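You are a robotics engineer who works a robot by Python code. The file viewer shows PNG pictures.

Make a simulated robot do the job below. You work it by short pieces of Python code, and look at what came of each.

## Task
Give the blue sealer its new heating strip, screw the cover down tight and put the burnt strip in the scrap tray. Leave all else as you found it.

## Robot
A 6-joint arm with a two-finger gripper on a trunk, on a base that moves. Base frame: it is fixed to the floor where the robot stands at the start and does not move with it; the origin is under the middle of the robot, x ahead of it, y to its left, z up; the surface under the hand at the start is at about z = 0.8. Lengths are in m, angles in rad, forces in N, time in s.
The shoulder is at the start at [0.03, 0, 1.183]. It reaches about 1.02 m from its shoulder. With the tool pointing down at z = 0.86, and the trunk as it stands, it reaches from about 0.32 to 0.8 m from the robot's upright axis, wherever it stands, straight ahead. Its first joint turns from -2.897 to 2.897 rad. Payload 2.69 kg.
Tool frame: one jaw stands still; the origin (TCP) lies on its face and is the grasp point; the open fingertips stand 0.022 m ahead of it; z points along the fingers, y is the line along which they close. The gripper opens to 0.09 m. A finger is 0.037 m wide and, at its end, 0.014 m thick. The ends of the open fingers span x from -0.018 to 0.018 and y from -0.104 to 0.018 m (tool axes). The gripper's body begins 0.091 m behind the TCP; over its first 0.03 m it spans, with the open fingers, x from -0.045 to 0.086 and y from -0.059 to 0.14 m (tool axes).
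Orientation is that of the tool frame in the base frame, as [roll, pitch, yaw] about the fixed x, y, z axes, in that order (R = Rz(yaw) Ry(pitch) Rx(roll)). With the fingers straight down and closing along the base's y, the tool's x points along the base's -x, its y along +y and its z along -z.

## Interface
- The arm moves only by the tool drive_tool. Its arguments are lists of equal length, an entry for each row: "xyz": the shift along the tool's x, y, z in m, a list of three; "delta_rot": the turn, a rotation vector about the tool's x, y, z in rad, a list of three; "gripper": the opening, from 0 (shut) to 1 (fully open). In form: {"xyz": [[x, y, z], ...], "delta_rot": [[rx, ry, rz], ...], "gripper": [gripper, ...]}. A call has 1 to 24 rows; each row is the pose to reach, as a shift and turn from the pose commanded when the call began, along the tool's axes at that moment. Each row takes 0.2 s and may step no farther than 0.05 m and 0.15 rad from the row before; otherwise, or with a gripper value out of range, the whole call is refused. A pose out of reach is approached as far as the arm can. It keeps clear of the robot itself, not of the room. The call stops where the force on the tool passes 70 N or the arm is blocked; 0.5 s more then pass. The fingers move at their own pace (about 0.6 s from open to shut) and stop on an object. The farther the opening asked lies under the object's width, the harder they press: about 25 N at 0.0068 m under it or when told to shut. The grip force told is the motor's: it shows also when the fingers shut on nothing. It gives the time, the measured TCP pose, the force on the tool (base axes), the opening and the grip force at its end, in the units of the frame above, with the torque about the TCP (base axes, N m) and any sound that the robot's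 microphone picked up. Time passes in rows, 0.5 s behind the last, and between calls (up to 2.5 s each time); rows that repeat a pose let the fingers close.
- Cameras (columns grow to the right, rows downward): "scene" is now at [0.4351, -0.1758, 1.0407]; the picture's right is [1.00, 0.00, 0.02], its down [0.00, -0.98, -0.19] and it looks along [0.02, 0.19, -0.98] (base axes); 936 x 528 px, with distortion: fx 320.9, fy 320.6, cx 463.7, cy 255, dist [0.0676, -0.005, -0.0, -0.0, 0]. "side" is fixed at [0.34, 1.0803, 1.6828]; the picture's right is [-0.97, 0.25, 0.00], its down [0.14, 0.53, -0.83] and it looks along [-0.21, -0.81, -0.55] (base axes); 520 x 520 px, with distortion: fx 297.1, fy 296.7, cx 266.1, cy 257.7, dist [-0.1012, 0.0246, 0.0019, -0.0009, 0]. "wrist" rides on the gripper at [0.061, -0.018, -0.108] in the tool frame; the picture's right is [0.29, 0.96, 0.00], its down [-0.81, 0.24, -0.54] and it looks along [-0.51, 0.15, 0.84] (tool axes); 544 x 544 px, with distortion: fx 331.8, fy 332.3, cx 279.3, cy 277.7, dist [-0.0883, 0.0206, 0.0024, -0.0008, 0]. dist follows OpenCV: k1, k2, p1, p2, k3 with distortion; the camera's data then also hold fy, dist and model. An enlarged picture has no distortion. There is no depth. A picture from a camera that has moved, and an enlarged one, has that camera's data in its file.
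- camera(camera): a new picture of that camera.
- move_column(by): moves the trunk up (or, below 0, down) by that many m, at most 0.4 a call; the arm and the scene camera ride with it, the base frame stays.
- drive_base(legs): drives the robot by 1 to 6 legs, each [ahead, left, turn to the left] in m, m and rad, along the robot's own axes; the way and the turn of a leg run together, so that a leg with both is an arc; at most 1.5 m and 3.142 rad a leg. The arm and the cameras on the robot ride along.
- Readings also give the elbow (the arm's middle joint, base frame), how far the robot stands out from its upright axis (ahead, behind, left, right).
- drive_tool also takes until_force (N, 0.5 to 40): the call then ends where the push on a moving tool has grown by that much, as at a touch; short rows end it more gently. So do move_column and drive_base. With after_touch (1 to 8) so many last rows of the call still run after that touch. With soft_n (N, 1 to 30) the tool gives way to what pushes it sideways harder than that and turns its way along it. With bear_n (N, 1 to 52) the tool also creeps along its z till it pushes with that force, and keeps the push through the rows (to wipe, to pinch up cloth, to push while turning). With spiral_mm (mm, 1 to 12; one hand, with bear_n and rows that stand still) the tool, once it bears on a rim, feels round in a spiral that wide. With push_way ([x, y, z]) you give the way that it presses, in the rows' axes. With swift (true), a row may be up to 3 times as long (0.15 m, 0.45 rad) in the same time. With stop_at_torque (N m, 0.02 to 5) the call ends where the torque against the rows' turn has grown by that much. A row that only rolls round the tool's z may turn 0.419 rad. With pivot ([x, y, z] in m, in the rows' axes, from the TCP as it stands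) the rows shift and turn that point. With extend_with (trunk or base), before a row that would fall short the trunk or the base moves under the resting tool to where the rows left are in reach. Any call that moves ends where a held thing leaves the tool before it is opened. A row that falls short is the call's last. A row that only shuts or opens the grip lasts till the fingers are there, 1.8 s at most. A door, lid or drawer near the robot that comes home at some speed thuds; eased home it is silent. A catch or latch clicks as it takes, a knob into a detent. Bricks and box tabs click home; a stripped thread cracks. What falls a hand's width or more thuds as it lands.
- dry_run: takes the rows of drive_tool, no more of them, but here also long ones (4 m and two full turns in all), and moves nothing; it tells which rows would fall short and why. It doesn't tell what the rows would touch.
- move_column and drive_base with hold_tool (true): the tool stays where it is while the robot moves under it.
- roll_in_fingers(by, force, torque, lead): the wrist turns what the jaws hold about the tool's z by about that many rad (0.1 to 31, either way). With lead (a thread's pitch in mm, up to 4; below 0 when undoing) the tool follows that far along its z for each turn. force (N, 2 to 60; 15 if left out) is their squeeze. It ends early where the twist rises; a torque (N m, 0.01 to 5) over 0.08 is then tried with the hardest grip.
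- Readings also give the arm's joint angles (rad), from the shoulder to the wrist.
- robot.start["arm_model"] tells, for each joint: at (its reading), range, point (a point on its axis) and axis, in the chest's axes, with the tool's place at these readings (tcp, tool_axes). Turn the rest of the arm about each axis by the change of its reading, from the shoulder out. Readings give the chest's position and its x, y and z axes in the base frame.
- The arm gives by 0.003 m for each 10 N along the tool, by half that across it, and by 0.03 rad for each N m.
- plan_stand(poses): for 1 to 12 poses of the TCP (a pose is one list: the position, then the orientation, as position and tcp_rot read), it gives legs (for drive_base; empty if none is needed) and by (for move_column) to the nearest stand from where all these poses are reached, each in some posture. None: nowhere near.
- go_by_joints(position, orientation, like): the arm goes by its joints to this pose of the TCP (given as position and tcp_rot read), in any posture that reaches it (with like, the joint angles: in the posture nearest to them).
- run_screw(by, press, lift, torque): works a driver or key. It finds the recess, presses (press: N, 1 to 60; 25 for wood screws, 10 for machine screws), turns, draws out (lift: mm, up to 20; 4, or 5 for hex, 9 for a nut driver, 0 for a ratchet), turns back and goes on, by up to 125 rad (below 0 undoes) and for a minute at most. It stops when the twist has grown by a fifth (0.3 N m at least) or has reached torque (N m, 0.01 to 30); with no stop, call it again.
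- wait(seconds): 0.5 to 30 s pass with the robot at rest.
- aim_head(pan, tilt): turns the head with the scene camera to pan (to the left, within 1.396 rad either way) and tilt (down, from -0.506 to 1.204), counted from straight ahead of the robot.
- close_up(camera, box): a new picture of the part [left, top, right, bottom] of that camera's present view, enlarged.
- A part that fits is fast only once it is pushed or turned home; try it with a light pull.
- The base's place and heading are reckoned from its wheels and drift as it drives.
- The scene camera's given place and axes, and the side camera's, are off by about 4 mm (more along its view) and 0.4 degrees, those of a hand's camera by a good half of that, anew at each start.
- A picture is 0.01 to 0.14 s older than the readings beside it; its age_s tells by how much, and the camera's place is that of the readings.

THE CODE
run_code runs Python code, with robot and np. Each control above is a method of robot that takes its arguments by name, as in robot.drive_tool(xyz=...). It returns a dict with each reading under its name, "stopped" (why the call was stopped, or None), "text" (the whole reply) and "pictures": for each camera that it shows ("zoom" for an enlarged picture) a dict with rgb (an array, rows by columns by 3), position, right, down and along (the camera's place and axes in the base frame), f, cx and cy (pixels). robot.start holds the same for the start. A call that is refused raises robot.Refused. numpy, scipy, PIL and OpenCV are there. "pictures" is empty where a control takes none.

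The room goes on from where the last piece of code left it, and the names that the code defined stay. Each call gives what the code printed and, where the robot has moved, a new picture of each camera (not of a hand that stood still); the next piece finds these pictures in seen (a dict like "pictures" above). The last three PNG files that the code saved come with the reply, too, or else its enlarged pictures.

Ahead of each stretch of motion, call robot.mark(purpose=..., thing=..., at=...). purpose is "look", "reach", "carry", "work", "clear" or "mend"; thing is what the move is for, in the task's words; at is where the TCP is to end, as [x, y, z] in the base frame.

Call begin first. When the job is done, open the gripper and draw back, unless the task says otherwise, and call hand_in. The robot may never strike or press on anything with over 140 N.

Request:
begin()

```text
The code runs in /workdir/runs/start0.
clock: 0.0
position: [0.4328, -0.3078, 0.9625]
tcp_rot: [3.14, -0.001, -3.142]
ft_force: [0.1, -0.5, 0.1]
torque: [0.0, -0.01, 0.02]
gripper_width: 0.09
grip_force: 0.1
joint angles: [0.653, 0.607, 0.0, 1.95, 0.0, 0.583, -0.653]
elbow: [0.2393, -0.1601, 1.492]
trunk travel left (down, up): [-0.251, 0.289]
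robot x, y, heading: [0.0009, 0.004, 0.0]
stands out: [0.496, 0.27, 0.27, 0.415]
chest position: [0.0026, -0.0024, 1.1811]
chest axes: [[1.0, 0.0, -0.0026], [0.0, 1.0, 0.0017], [0.0026, -0.0017, 1.0]]
head pan, tilt: [-0.023, -0.194]
at 0 s; pictures: scene, wrist, side
```

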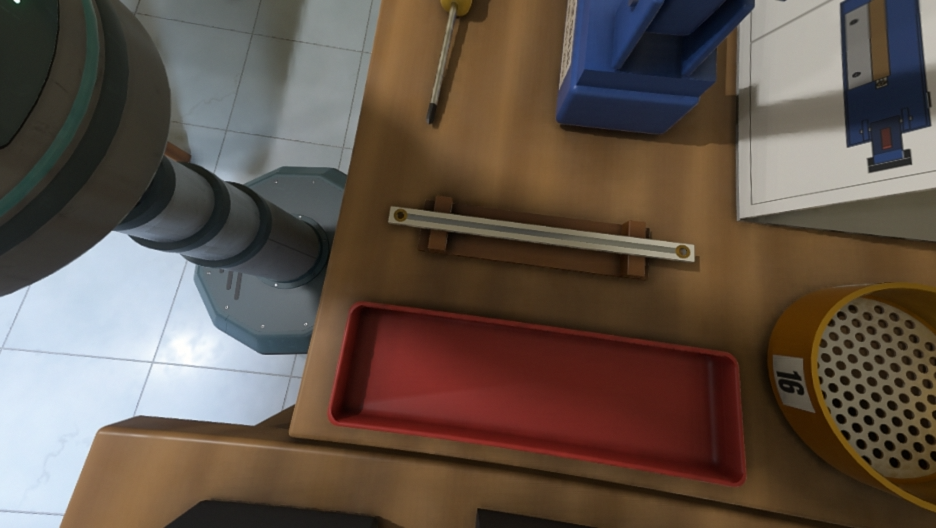

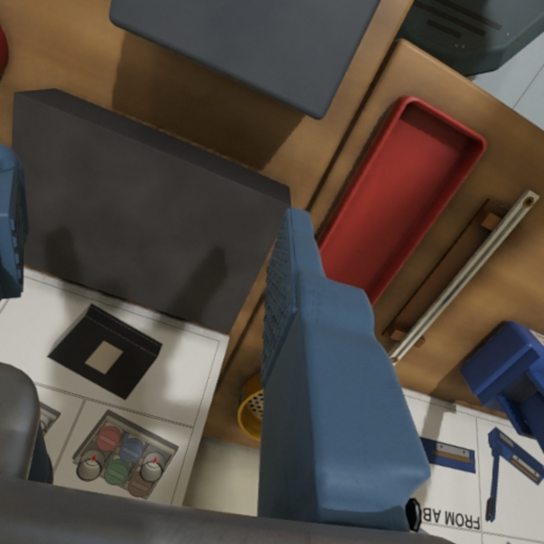

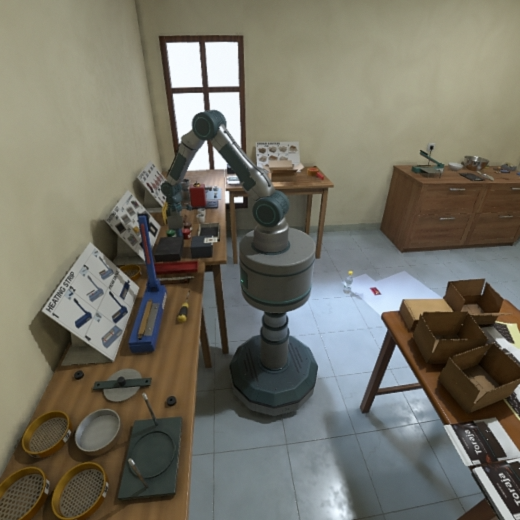

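```python
import json
print({k:(v if k not in('pictures',) else None) for k,v in robot.start.items()})
for k,p in robot.start['pictures'].items():
    print(k,{a:b for a,b in p.items() if a!='rgb'})
r=robot.close_up(camera='side',box=[35,235,155,365])
r=robot.close_up(camera='side',box=[110,205,220,360])
```

```text
{'stopped': None, 'text': 'clock: 0.0\nposition: [0.4328, -0.3078, 0.9625]\ntcp_rot: [3.14, -0.001, -3.142]\nft_force: [0.1, -0.5, 0.1]\ntorque: [0.0, -0.01, 0.02]\ngripper_width: 0.09\ngrip_force: 0.1\njoint angles: [0.653, 0.607, 0.0, 1.95, 0.0, 0.583, -0.653]\nelbow: [0.2393, -0.1601, 1.492]\ntrunk travel left (down, up): [-0.251, 0.289]\nrobot x, y, heading: [0.0009, 0.004, 0.0]\nstands out: [0.496, 0.27, 0.27, 0.415]\nchest position: [0.0026, -0.0024, 1.1811]\nchest axes: [[1.0, 0.0, -0.0026], [0.0, 1.0, 0.0017], [0.0026, -0.0017, 1.0]]\nhead pan, tilt: [-0.023, -0.194]', 'clock': 0.0, 'position': [0.4328, -0.3078, 0.9625], 'tcp_rot': [3.14, -0.001, -3.142], 'ft_force': [0.1, -0.5, 0.1], 'torque': [0.0, -0.01, 0.02], 'gripper_width': 0.09, 'grip_force': 0.1, 'joint angles': [0.653, 0.607, 0.0, 1.95, 0.0, 0.583, -0.653], 'elbow': [0.2393, -0.1601, 1.492], 'trunk travel left (down, up)': [-0.251, 0.289], 'robot x, y, heading': [0.0009, 0.004, 0.0], 'stands out': [0.496, 0.27, 0.27, 0.415], 'chest position': [0.0026, -0.0024, 1.1811], 'chest axes': [[1.0, 0.0, -0.0026], [0.0, 1.0, 0.0017], [0.0026, -0.0017, 1.0]], 'head pan, tilt': [-0.023, -0.194], 'pictures': None, 'arm_model': {'at': [0.65275, 0.6079, 0.0, 1.94866, 0.00052, 0.58329, -0.65328], 'range': [[-2.86234, 2.86234], [-1.46608, 2.05949], [0.0, 0.0], [0.03491, 2.56563], [-2.86234, 2.86234], [-2.00713, 2.00713], [-3.00197, 3.00197]], 'point': [[0.0274, 0.0017, -0.1724], [0.027, 0.002, 0.0007], [0.0819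, -0.0401, 0.1008], [0.236, -0.1579, 0.3119], [0.3149, -0.2182, 0.2342], [0.4271, -0.304, 0.0223], [0.4274, -0.3042, -0.0477]], 'axis': [[0.0026, -0.0017, -1.0], [0.6074, 0.7944, 0.0002], [0.0, 0.0, 0.0], [0.6074, 0.7944, 0.0002], [0.4408, -0.3368, -0.832], [0.6078, 0.7941, 0.0006], [0.0042, -0.0025, -1.0]], 'slides': [False, False, False, False, False, False, False], 'tcp': [0.4281, -0.3046, -0.2157], 'tool_axes': [[-1.0, 0.0, -0.0042], [0.0, 1.0, -0.0025], [0.0042, -0.0025, -1.0]]}}
scene {'position': array([ 0.4351, -0.1758,  1.0407]), 'right': array([0.9998, 0.    , 0.022 ]), 'down': array([ 0.0042, -0.9812, -0.1931]), 'along': array([ 0.0216,  0.1931, -0.9809]), 'f': 320.9, 'cx': 463.7, 'cy': 255.0, 'fy': 320.6, 'dist': array([ 0.0676, -0.005 , -0.    , -0.    ,  0.    ]), 'model': 'radial', 'age_s': 0.074}
wrist {'position': array([ 0.3738, -0.3248,  1.0709]), 'right': array([-2.880e-01,  9.576e-01,  8.000e-04]), 'down': array([0.8098, 0.243 , 0.5341]), 'along': array([ 0.5112,  0.1545, -0.8454]), 'f': 331.8, 'cx': 279.3, 'cy': 277.7, 'fy': 332.3, 'dist': array([-0.0883,  0.0206,  0.0024, -0.0008,  0.    ]), 'model': 'radial', 'age_s': 0.065}
side {'position': array([0.34  , 1.0803, 1.6828]), 'right': array([-0.9671,  0.2543,  0.    ]), 'down': array([ 0.1406,  0.5348, -0.8332]), 'along': array([-0.2119, -0.8058, -0.553 ]), 'f': 297.1, 'cx': 266.1, 'cy': 257.7, 'fy': 296.7, 'dist': array([-0.1012,  0.0246,  0.0019, -0.0009,  0.    ]), 'model': 'radial', 'age_s': 0.082}
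at 0 s; pictures: 002_zoom.png, 003_zoom.png
```

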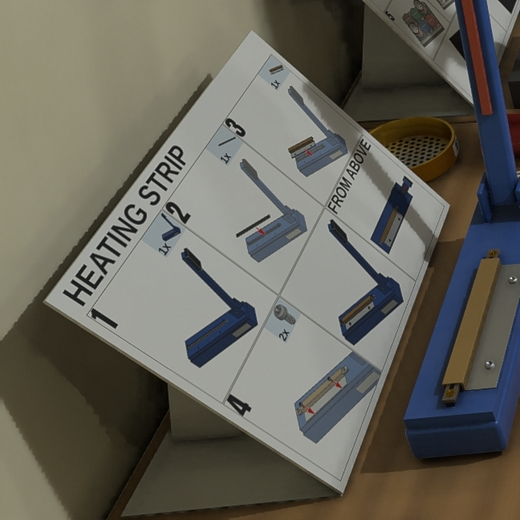

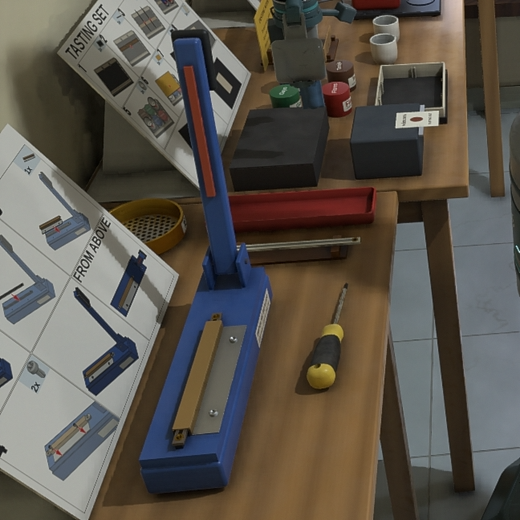

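```python
r=robot.close_up(camera='side',box=[120,285,175,355])
r=robot.close_up(camera='side',box=[160,280,210,330])
r=robot.close_up(camera='side',box=[130,100,330,300])
```

```text
at 0 s; pictures: 004_zoom.png, 005_zoom.png, 006_zoom.png
```

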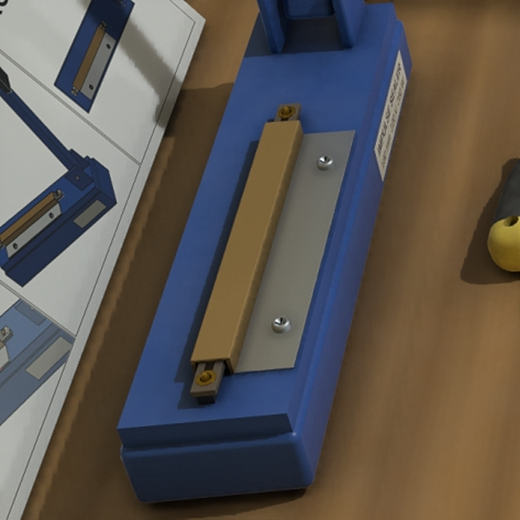

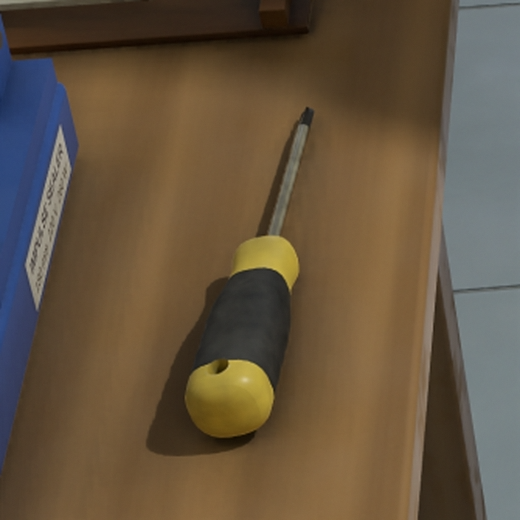

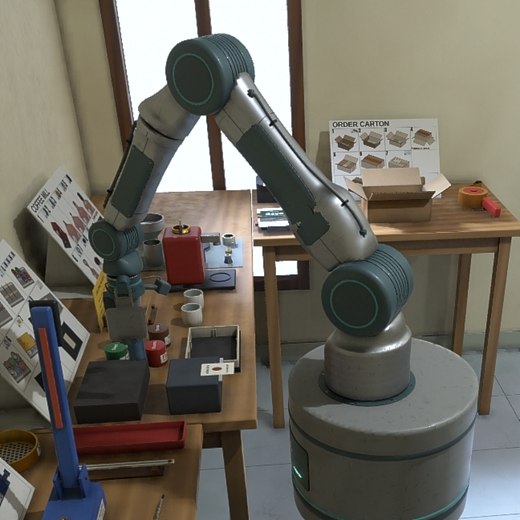

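```python
r=robot.close_up(camera='side',box=[82,244,122,284])
r=robot.close_up(camera='side',box=[70,262,110,302])
r=robot.close_up(camera='side',box=[85,280,140,340])
```

```text
at 0 s; pictures: 007_zoom.png, 008_zoom.png, 009_zoom.png
```

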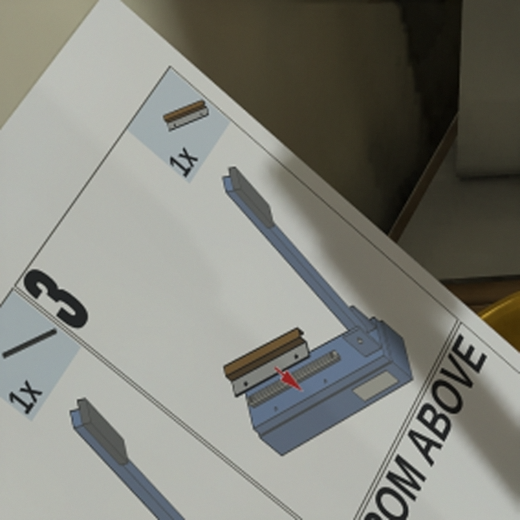

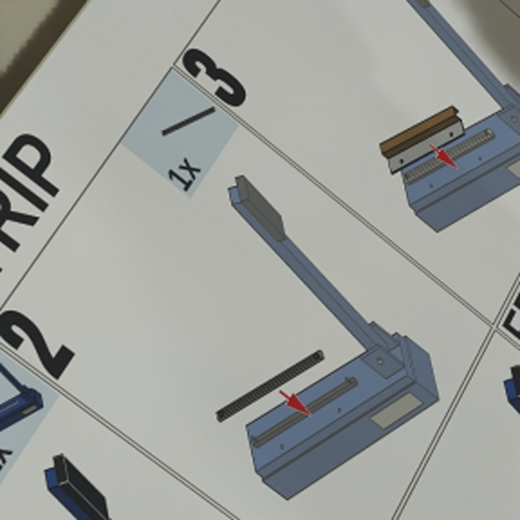

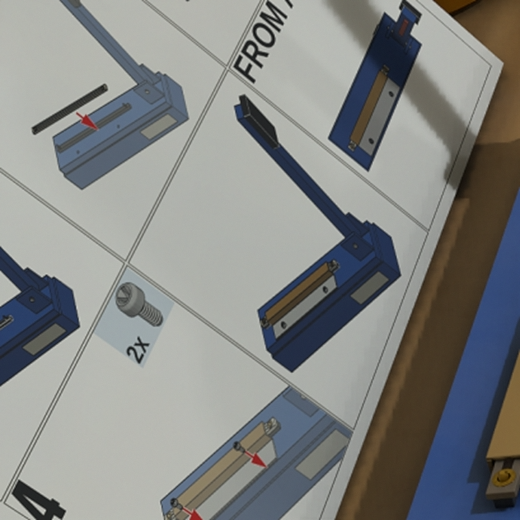

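```python
import cv2
from scipy.spatial.transform import Rotation as Rot
from PIL import Image
def K(p): return np.array([[p['f'],0,p['cx']],[0,p.get('fy',p['f']),p['cy']],[0,0,1.]])
def D(p):
    d=p.get('dist',None)
    return np.zeros(5) if d is None else np.array(d,float)
def Rc(p):
    M=np.stack([p['right'],p['down'],p['along']],1).astype(float)
    u,s,vt=np.linalg.svd(M); return u@vt
def ray(p,u,v):
    n=cv2.undistortPointsIter(np.array([[[u,v]]],float),K(p),D(p),None,None,(3,100,1e-9))[0,0]
    d=Rc(p)@np.array([n[0],n[1],1.]); return np.array(p['position'],float),d/np.linalg.norm(d)
def onz(p,u,v,z):
    o,d=ray(p,u,v); return o+d*(z-o[2])/d[2]
def proj(p,X):
    X=np.atleast_2d(np.array(X,float)); c=(X-p['position'])@Rc(p)
    return cv2.projectPoints(c,np.zeros(3),np.zeros(3),K(p),D(p))[0][:,0]
def tri(*obs):
    A=np.zeros((3,3));b=np.zeros(3);R=[]
    for p,u,v in obs:
        o,d=ray(p,u,v);M=np.eye(3)-np.outer(d,d);A+=M;b+=M@o;R.append((o,M))
    X=np.linalg.solve(A,b)
    return X,[round(float(np.linalg.norm(M@(X-o))),4) for o,M in R]
def zoom(cam,box):
    r=robot.close_up(camera=cam,box=[int(b) for b in box]); return r['pictures']['zoom']
np.set_printoptions(precision=4,suppress=True)
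S0=robot.start['pictures']
z1=zoom('scene',[370,170,490,260]); print({a:b for a,b in z1.items() if a!='rgb'},z1['rgb'].shape)
z2=zoom('scene',[600,205,720,295])
z3=zoom('side',[140,250,205,290])
```

```text
{'position': array([ 0.4351, -0.1758,  1.0407]), 'right': array([0.9998, 0.    , 0.022 ]), 'down': array([ 0.0042, -0.9812, -0.1931]), 'along': array([ 0.0216,  0.1931, -0.9809]), 'f': 1881.6, 'cx': 663.9, 'cy': 496.4, 'age_s': 0.074} (526, 936, 3)
at 0 s; pictures: 010_zoom.png, 011_zoom.png, 012_zoom.png
```

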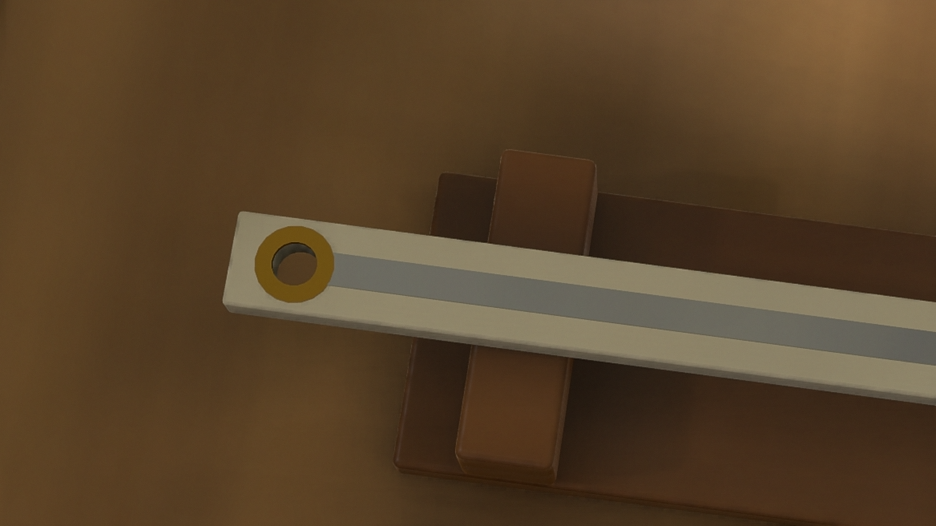

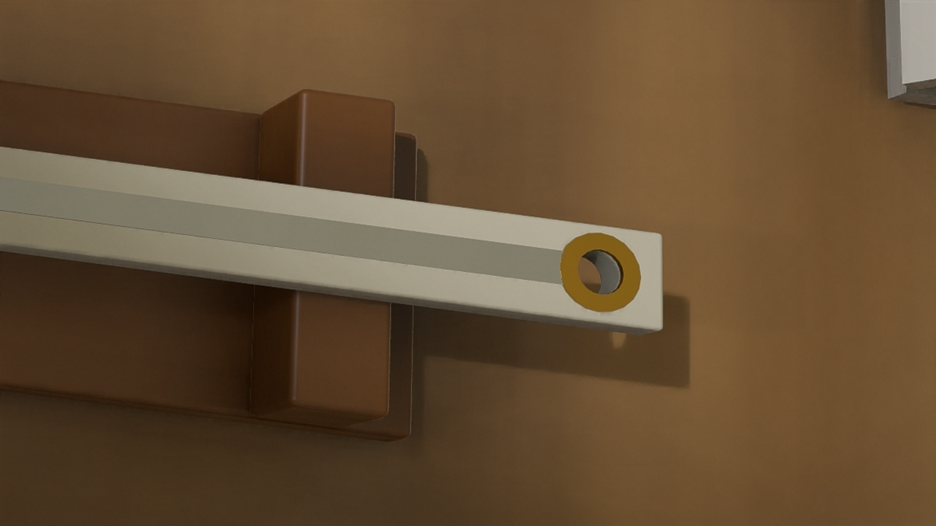

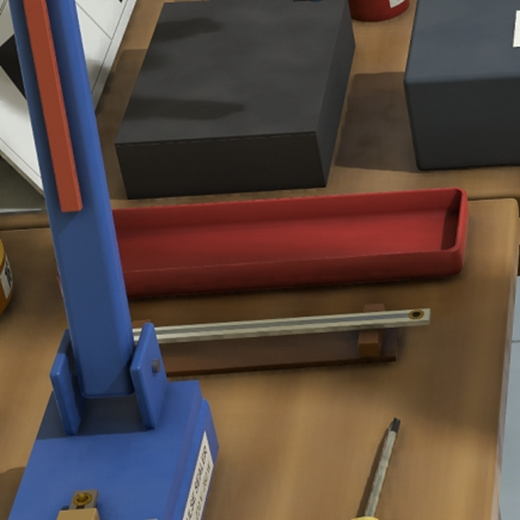

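```python
zw=zoom('wrist',[454,160,544,250])
zs_seal=zoom('side',[120,285,175,355])
zs_drv=zoom('side',[160,280,210,330])
print('eyelet A',tri((z1,294.5,264),(z3,416,314)))
print('tip',tri((S0['scene'],429,124),(z3,397,419)))
print('rest corner',tri((z1,441,173),(z3,396,356)))
print('table corner',tri((S0['scene'],289,434),(z3,518,199)))
print('tray corner',tri((S0['scene'],331,422),(z3,464,189)),tri((S0['scene'],354,304),(z3,461,246)))
Image.fromarray(zw['rgb']).save('a.png')
zc=zoom('scene',[380,0,620,135])
Image.fromarray(zc['rgb']).save('b.png')
zd=zoom('scene',[540,0,780,140])
Image.fromarray(zd['rgb']).save('c.png')
```

```text
eyelet A (array([ 0.3963, -0.104 ,  0.8215]), [0.0012, 0.0012])
tip (array([ 0.4136, -0.0233,  0.8065]), [0.001, 0.001])
rest corner (array([ 0.4117, -0.0861,  0.8052]), [0.0008, 0.0008])
table corner (array([ 0.325 , -0.2497,  0.7982]), [0.0007, 0.0007])
tray corner (array([ 0.359 , -0.2372,  0.8203]), [0.0006, 0.0006]) (array([ 0.3666, -0.1664,  0.8232]), [0.0008, 0.0008])
at 0 s; pictures: a.png, b.png, c.png
```

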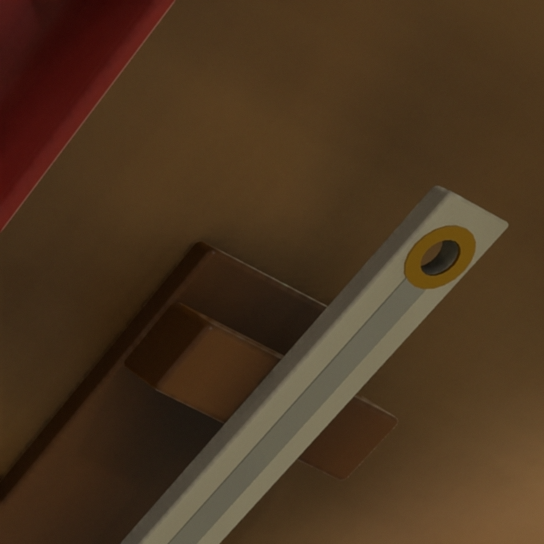

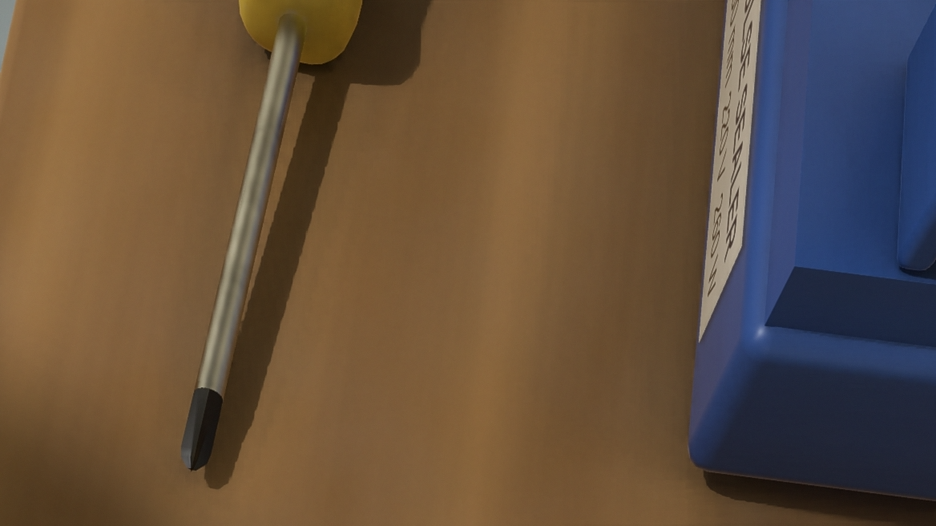

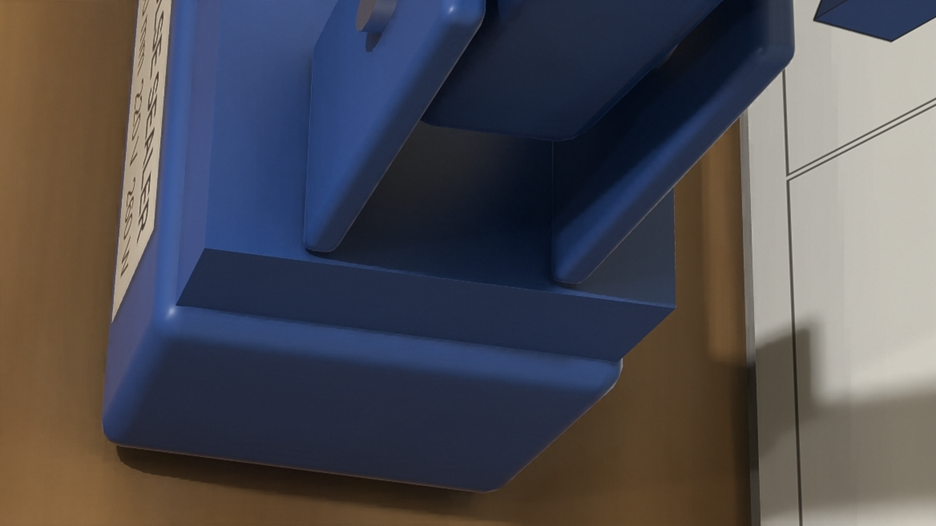

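```python
print('eyelet A',tri((z1,294.5,264),(z3,416,314),(zw,440,257)))
c,e=tri((zd,205,248),(z3,199,380));print('deck corner',c,e)
zt=c[2]
for n,(u,v,dz) in dict(s1=(325,161,.004),s2=(281,324,.004),pin1=(287,111,.012),pin2=(206,378,.012),c1=(118,428,0),c2=(289,413,0),f1=(355,130,0.001),f2=(294,368,.001)).items():
    print(n,onz(zs_seal,u,v,zt+dz))
print('ball',onz(zs_drv,229,398,0.815),'neck',onz(zs_drv,274,238,0.812),'tip',onz(zs_drv,310,108,0.806))
print('eyeB',onz(z2,600,272,0.8215),onz(z1,294.5,264,0.8215))
a=zoom('side',[150,170,210,250])
b=zoom('wrist',[400,300,544,544])
c=zoom('side',[125,200,175,300])
```

```text
eyelet A (array([ 0.3962, -0.1044,  0.8209]), [0.0012, 0.0013, 0.0006])
deck corner [ 0.5162 -0.0195  0.8596] [0.0005, 0.0005]
s1 [0.5493 0.1215 0.8636]
s2 [0.565  0.2413 0.8636]
pin1 [0.5702 0.0825 0.8716]
pin2 [0.5961 0.277  0.8716]
c1 [0.6383 0.2873 0.8596]
c2 [0.5585 0.2988 0.8596]
f1 [0.5349 0.0957 0.8606]
f2 [0.5576 0.2705 0.8606]
ball [0.4529 0.1625 0.815 ] neck [0.4325 0.0675 0.812 ] tip [ 0.4142 -0.0242  0.806 ]
eyeB [ 0.5908 -0.1296  0.8215] [ 0.3952 -0.1041  0.8215]
at 0 s; pictures: 018_zoom.png, 019_zoom.png, 020_zoom.png
```

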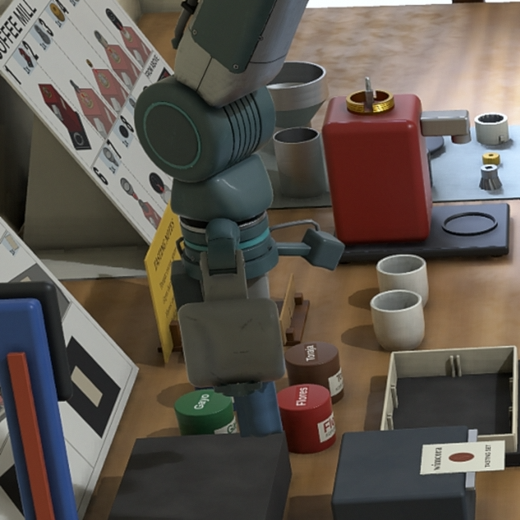

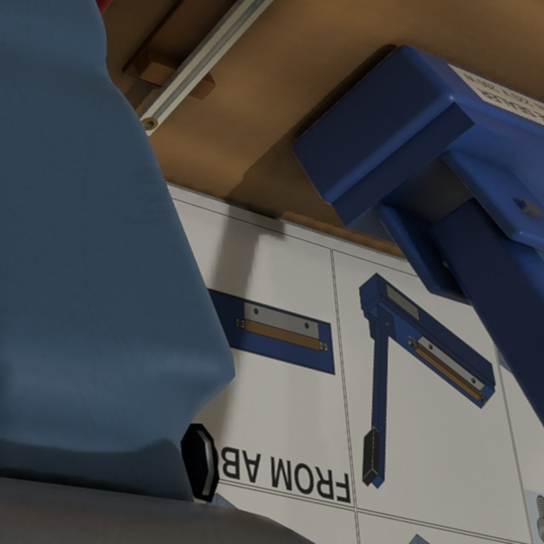

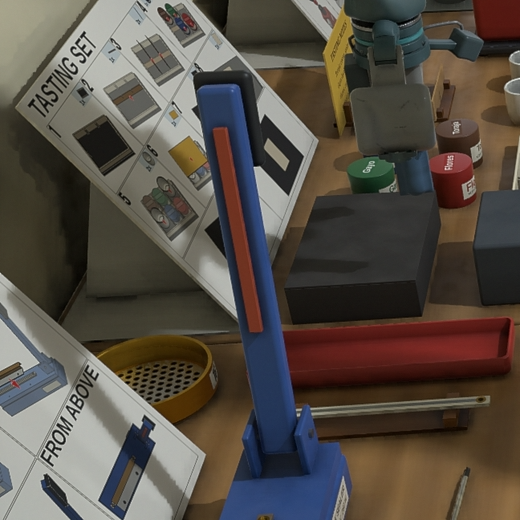

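```python
from scipy.interpolate import PchipInterpolator
from scipy.spatial.transform import Slerp
LAST=robot.start
def upd(r):
    global LAST
    LAST=r; return r
def cur():
    return np.array(LAST['position'],float),Rot.from_euler('xyz',LAST['tcp_rot']).as_matrix()
def Rdown(xang):
    # tool z down, tool x heading xang (deg) in the base
    a=np.radians(xang);x=np.array([np.cos(a),np.sin(a),0]);z=np.array([0,0,-1.]);return np.stack([x,np.cross(z,x),z],1)
def show(r):
    print({k:r.get(k) for k in('clock','position','tcp_rot','ft_force','torque','gripper_width','grip_force','joint angles','stopped')})
    for l in r['text'].split('\n'):
        if not l.startswith(('clock','position','tcp_rot','ft_force','torque','gripper_w','grip_f','joint a','elbow','trunk t','robot x','stands','chest','head pan')): print('  >',l)
GR=1.0
def plan(wps,vmax=0.04,wmax=0.13,nmin=3,start=None):
    """wps: list of (pos,R,grip); smooth path through them -> list of (pos,R,grip)"""
    p0,R0=cur() if start is None else start
    P=[p0]+[np.array(w[0],float) for w in wps];Rs=[R0];G=[GR]
    for w in wps:
        Rs.append(Rs[-1] if w[1] is None else w[1]);G.append(G[-1] if len(w)<3 or w[2] is None else w[2])
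    c=[0]
    for i in range(1,len(P)):
        c.append(c[-1]+max(np.linalg.norm(P[i]-P[i-1])/vmax,Rot.from_matrix(Rs[i-1].T@Rs[i]).magnitude()/wmax,1e-3))
    fp=PchipInterpolator(c,np.array(P),axis=0);fr=Slerp(c,Rot.from_matrix(np.array(Rs)))
    n=max(nmin,int(np.ceil(c[-1]+1.6)))
    while True:
        v=np.minimum(1,np.minimum((np.arange(n)+1)/2.0,(n-np.arange(n))/3.0));s=np.cumsum(v)/v.sum()*c[-1];s[-1]=c[-1];s=np.minimum(s,c[-1])
        pts=fp(s);st=np.linalg.norm(np.diff(np.vstack([p0,pts]),axis=0),axis=1)
        if st.max()<min(0.049,vmax*1.25): break
        n+=1
    return [(pts[i],fr(s[i]).as_matrix(),float(np.interp(s[i],c,G))) for i in range(n)]
def rows(path,base=None):
    p0,R0=cur() if base is None else base
    return dict(xyz=[(R0.T@(p-p0)).tolist() for p,R,g in path],delta_rot=[Rot.from_matrix(R0.T@R).as_rotvec().tolist() for p,R,g in path],gripper=[float(np.clip(g,0,1)) for p,R,g in path])
def run(path,quiet=False,**kw):
    global GR
    base=None
    for i in range(0,len(path),24):
        seg=path[i:i+24]
        r=upd(robot.drive_tool(**rows(seg,base),**kw));GR=seg[-1][2];base=seg[-1][:2]
        if r['stopped']: break
    if not quiet or r['stopped']: show(r)
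    return r
def go(wps,vmax=0.04,wmax=0.13,nmin=3,quiet=False,**kw): return run(plan(wps,vmax,wmax,nmin),quiet=quiet,**kw)
def dry(wps):
    r=robot.dry_run(**rows([(np.array(w[0],float),w[1],0.5) for w in wps]));print(r['text'])
def onplane(p,u,v,P0,n):
    o,d=ray(p,u,v);return o+d*((np.array(P0)-o)@n)/(d@n)
nS=np.array([0.991,-0.132,0])
print('lever top',onplane(c,218,86,[0.570,0.0825,0],nS),onplane(c,222,71,[0.570,0.0825,0],nS),onplane(c,275,452,[0.570,0.0825,0],nS))
for n,(u,v,z) in dict(knob=(171,401,.81),disc=(122,385,.81),bar=(151,381,.82),cardBL=(113,362,.8),cardBR=(139,286,.8),edge=(197,400,.8),edge2=(202,300,.8),plate=(182,418,.81)).items(): print(n,onz(S0['side'],u,v,z))
dry([([0.40,-0.05,0.99],Rdown(-135)),([0.44,0.13,0.97],Rdown(-101))])
```

```text
lever top [ 0.5494 -0.0718  1.1783] [ 0.547  -0.0898  1.1825] [0.5616 0.0192 0.8889]
knob [0.4997 0.5177 0.81  ]
disc [0.6593 0.4229 0.81  ]
bar [0.562  0.4363 0.82  ]
cardBL [0.7068 0.3098 0.8   ]
cardBR [ 0.6505 -0.1246  0.8   ]
edge [0.4206 0.5269 0.8   ]
edge2 [0.3637 0.0505 0.8   ]
plate [0.4682 0.5817 0.81  ]
every row is in reach
at 0 s; pictures: scene, wrist, side
```

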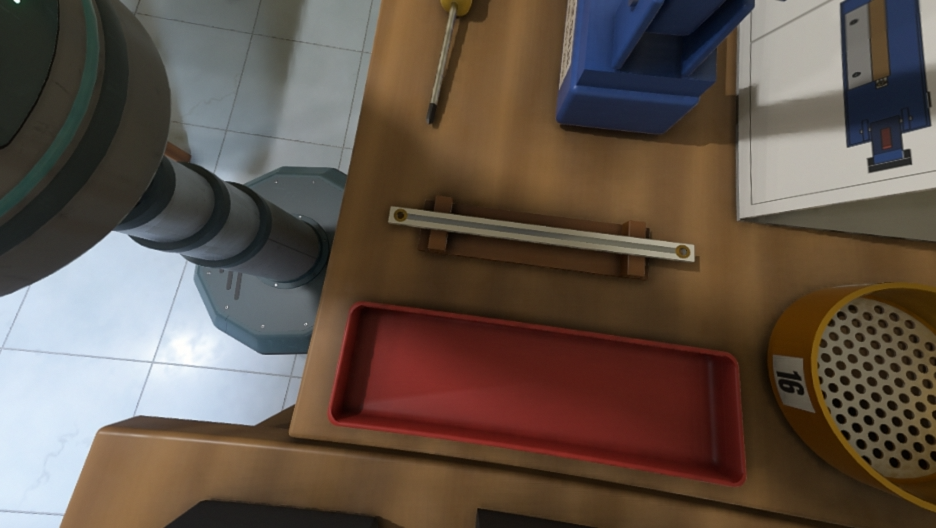

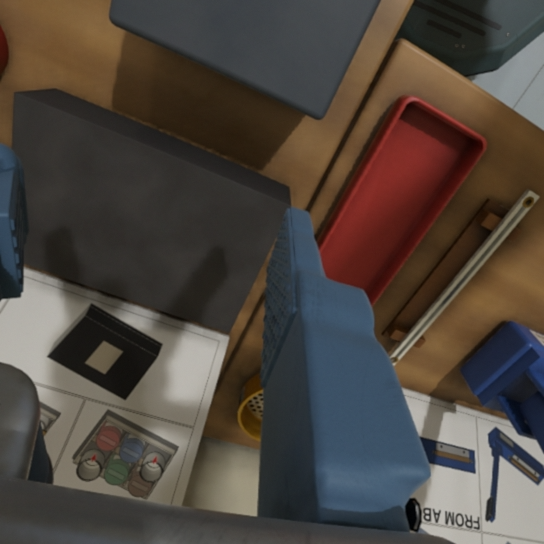

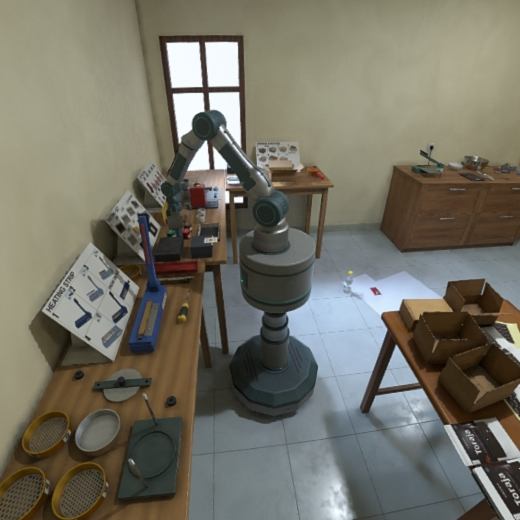

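```python
robot.mark(purpose='reach',thing='screwdriver',at=[0.425,0.125,0.93])
r=go([([0.395,-0.08,0.975],Rdown(-135),0.62),([0.425,0.125,0.93],Rdown(-101.7),0.6)])
```

```text
{'clock': 4.0, 'position': [0.4265, 0.1265, 0.9324], 'tcp_rot': [-3.137, -0.003, -1.777], 'ft_force': [0.4, -0.4, 0.1], 'torque': [-0.01, -0.02, -0.02], 'gripper_width': 0.0533, 'grip_force': 0.2, 'joint angles': [-0.311, 0.545, 0.0, 2.239, -0.01, 0.353, -1.045], 'stopped': None}
  > joints allow a turn about the tool's z of: [4.014, -1.92]
at 4 s; pictures: scene, wrist, side
```

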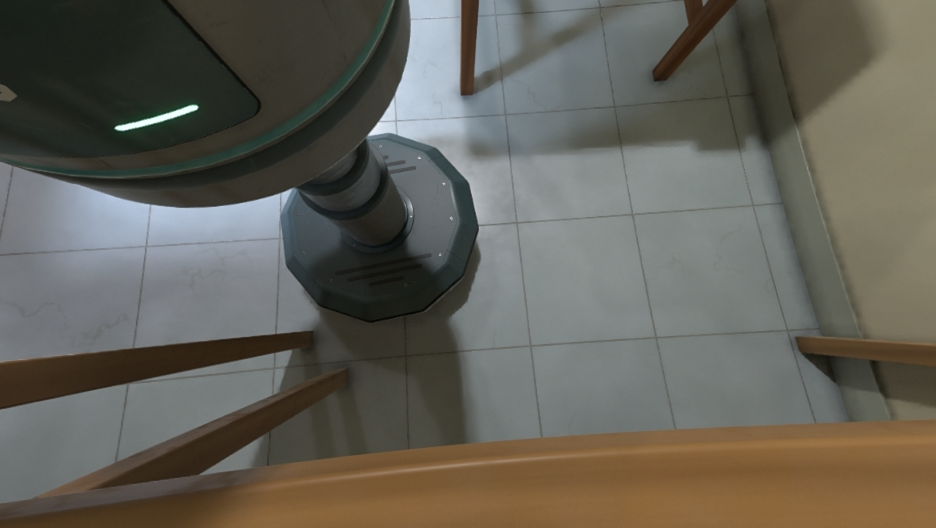

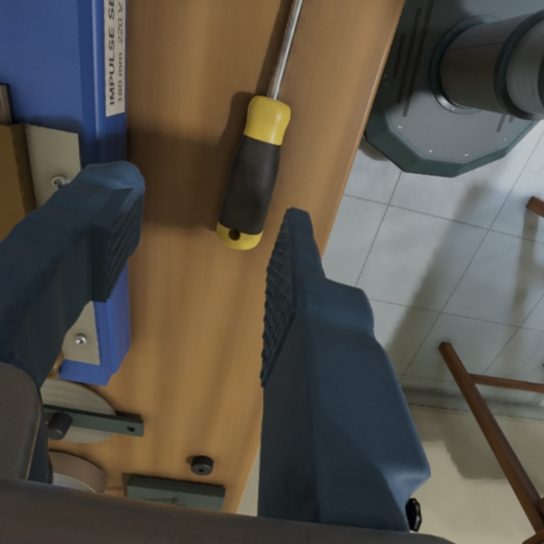

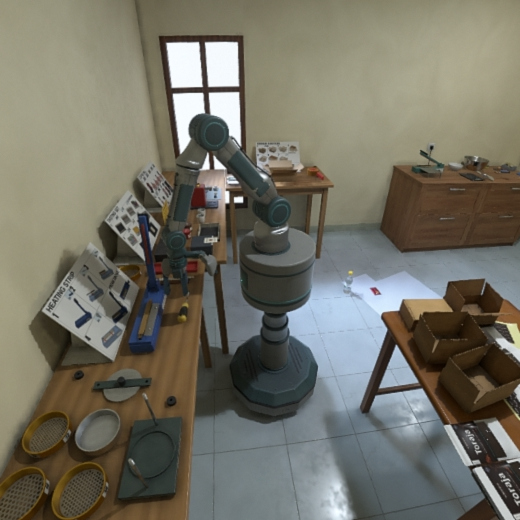

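```python
P1=dict(seen)
a=zoom('side',[150,220,230,300])
robot.mark(purpose='look',thing='screwdriver and sealer',at=LAST['position'])
r=upd(robot.aim_head(pan=0.0,tilt=0.65));show(r)
b=zoom('side',[150,220,230,300])
def intool(p,reading=None):
    rd=LAST if reading is None else reading
    p0=np.array(rd['position']);R0=Rot.from_euler('xyz',rd['tcp_rot']).as_matrix()
    return R0.T@(p['position']-p0),R0.T@Rc(p)
s=robot.camera(camera='scene');print(s.keys())
print(intool(s['pictures']['scene']))
zw_drv=zoom('wrist',[170,80,350,260])
```

```text
{'clock': 5.5, 'position': [0.4266, 0.1266, 0.9324], 'tcp_rot': [-3.137, -0.003, -1.777], 'ft_force': [0.5, 0.0, -0.1], 'torque': [-0.02, -0.03, 0.01], 'gripper_width': 0.0533, 'grip_force': 0.1, 'joint angles': [-0.311, 0.545, 0.0, 2.239, -0.01, 0.353, -1.044], 'stopped': None}
dict_keys(['stopped', 'text', 'taken', 'pictures'])
(array([ 0.0006,  0.0553, -0.0749]), array([[-1.    , -0.0003, -0.0005],
       [ 0.0005, -0.7982, -0.6024],
       [-0.0002, -0.6024,  0.7982]]))
at 6 s; pictures: scene, wrist, side, 025_zoom.png, 027_zoom.png, 029_zoom.png
```

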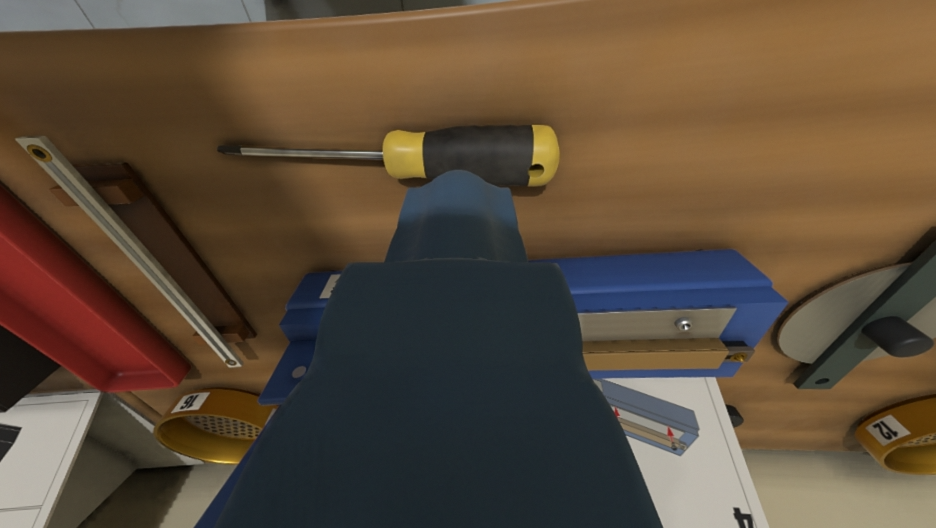

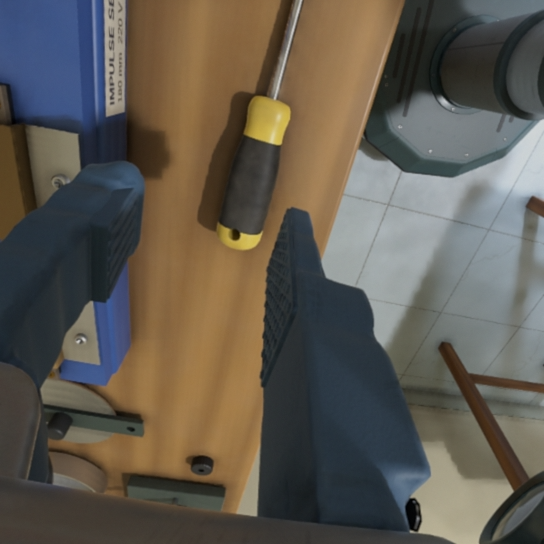

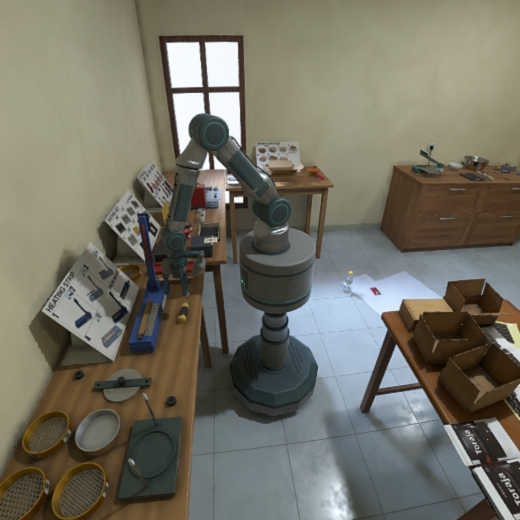

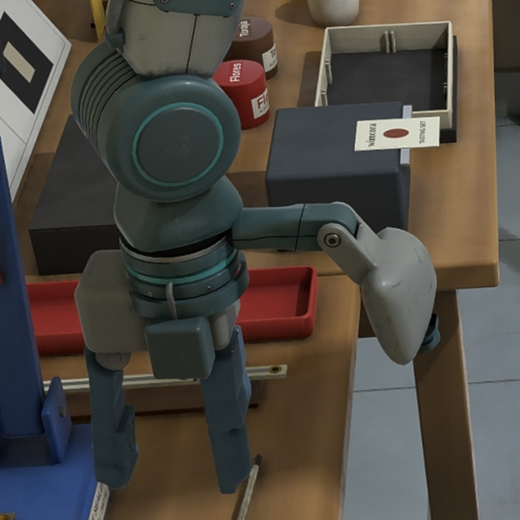

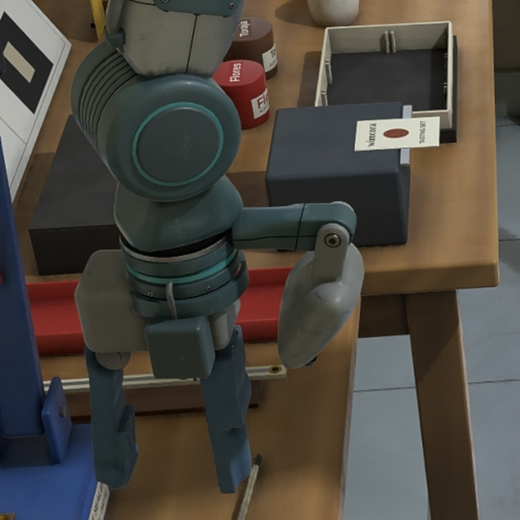

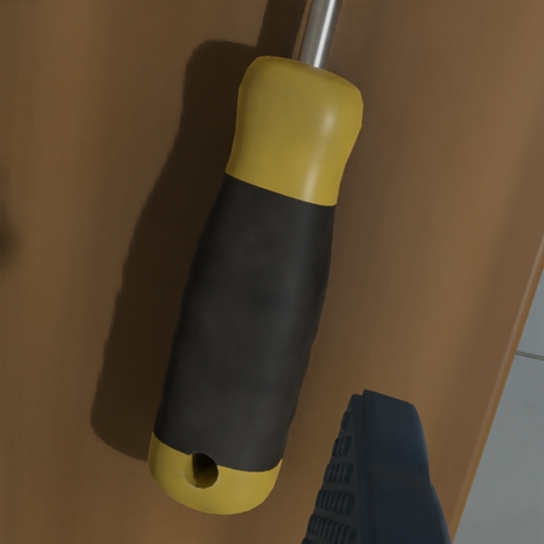

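```python
P2=dict(seen);RD2=LAST
q1=zoom('scene',[200,60,580,250])
q2=zoom('scene',[630,290,780,380])
q3=zoom('wrist',[36,295,126,385])
```

```text
at 6 s; pictures: 031_zoom.png, 032_zoom.png, 033_zoom.png
```

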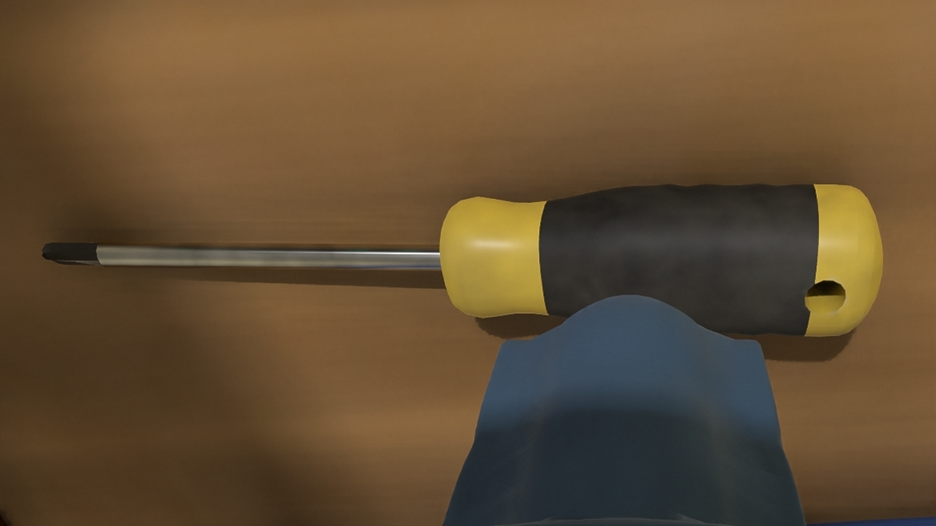

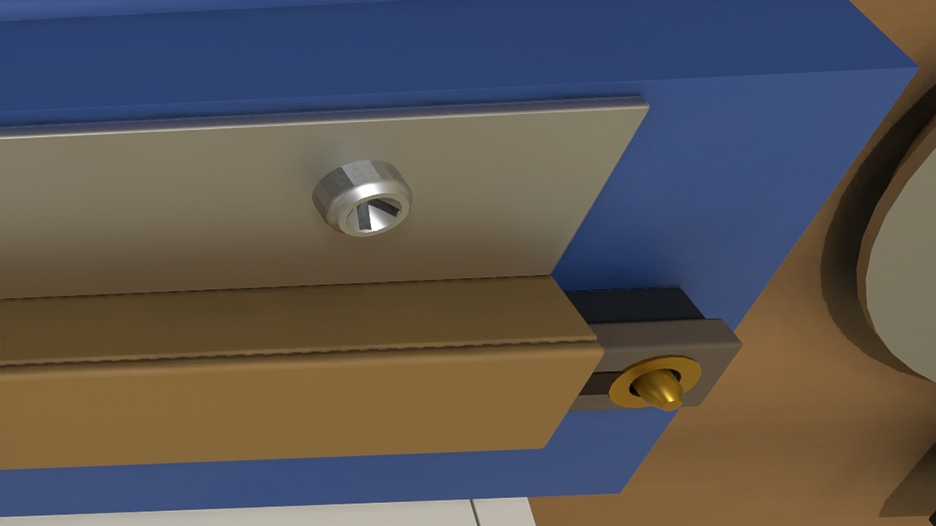

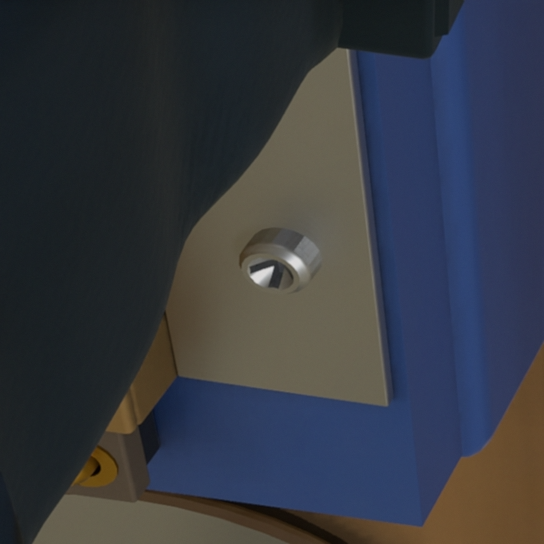

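```python
q4=zoom('wrist',[0,100,110,210])
q5=zoom('scene',[370,100,570,210])
q6=zoom('scene',[0,110,150,200])
```

```text
at 6 s; pictures: 034_zoom.png, 035_zoom.png, 036_zoom.png
```

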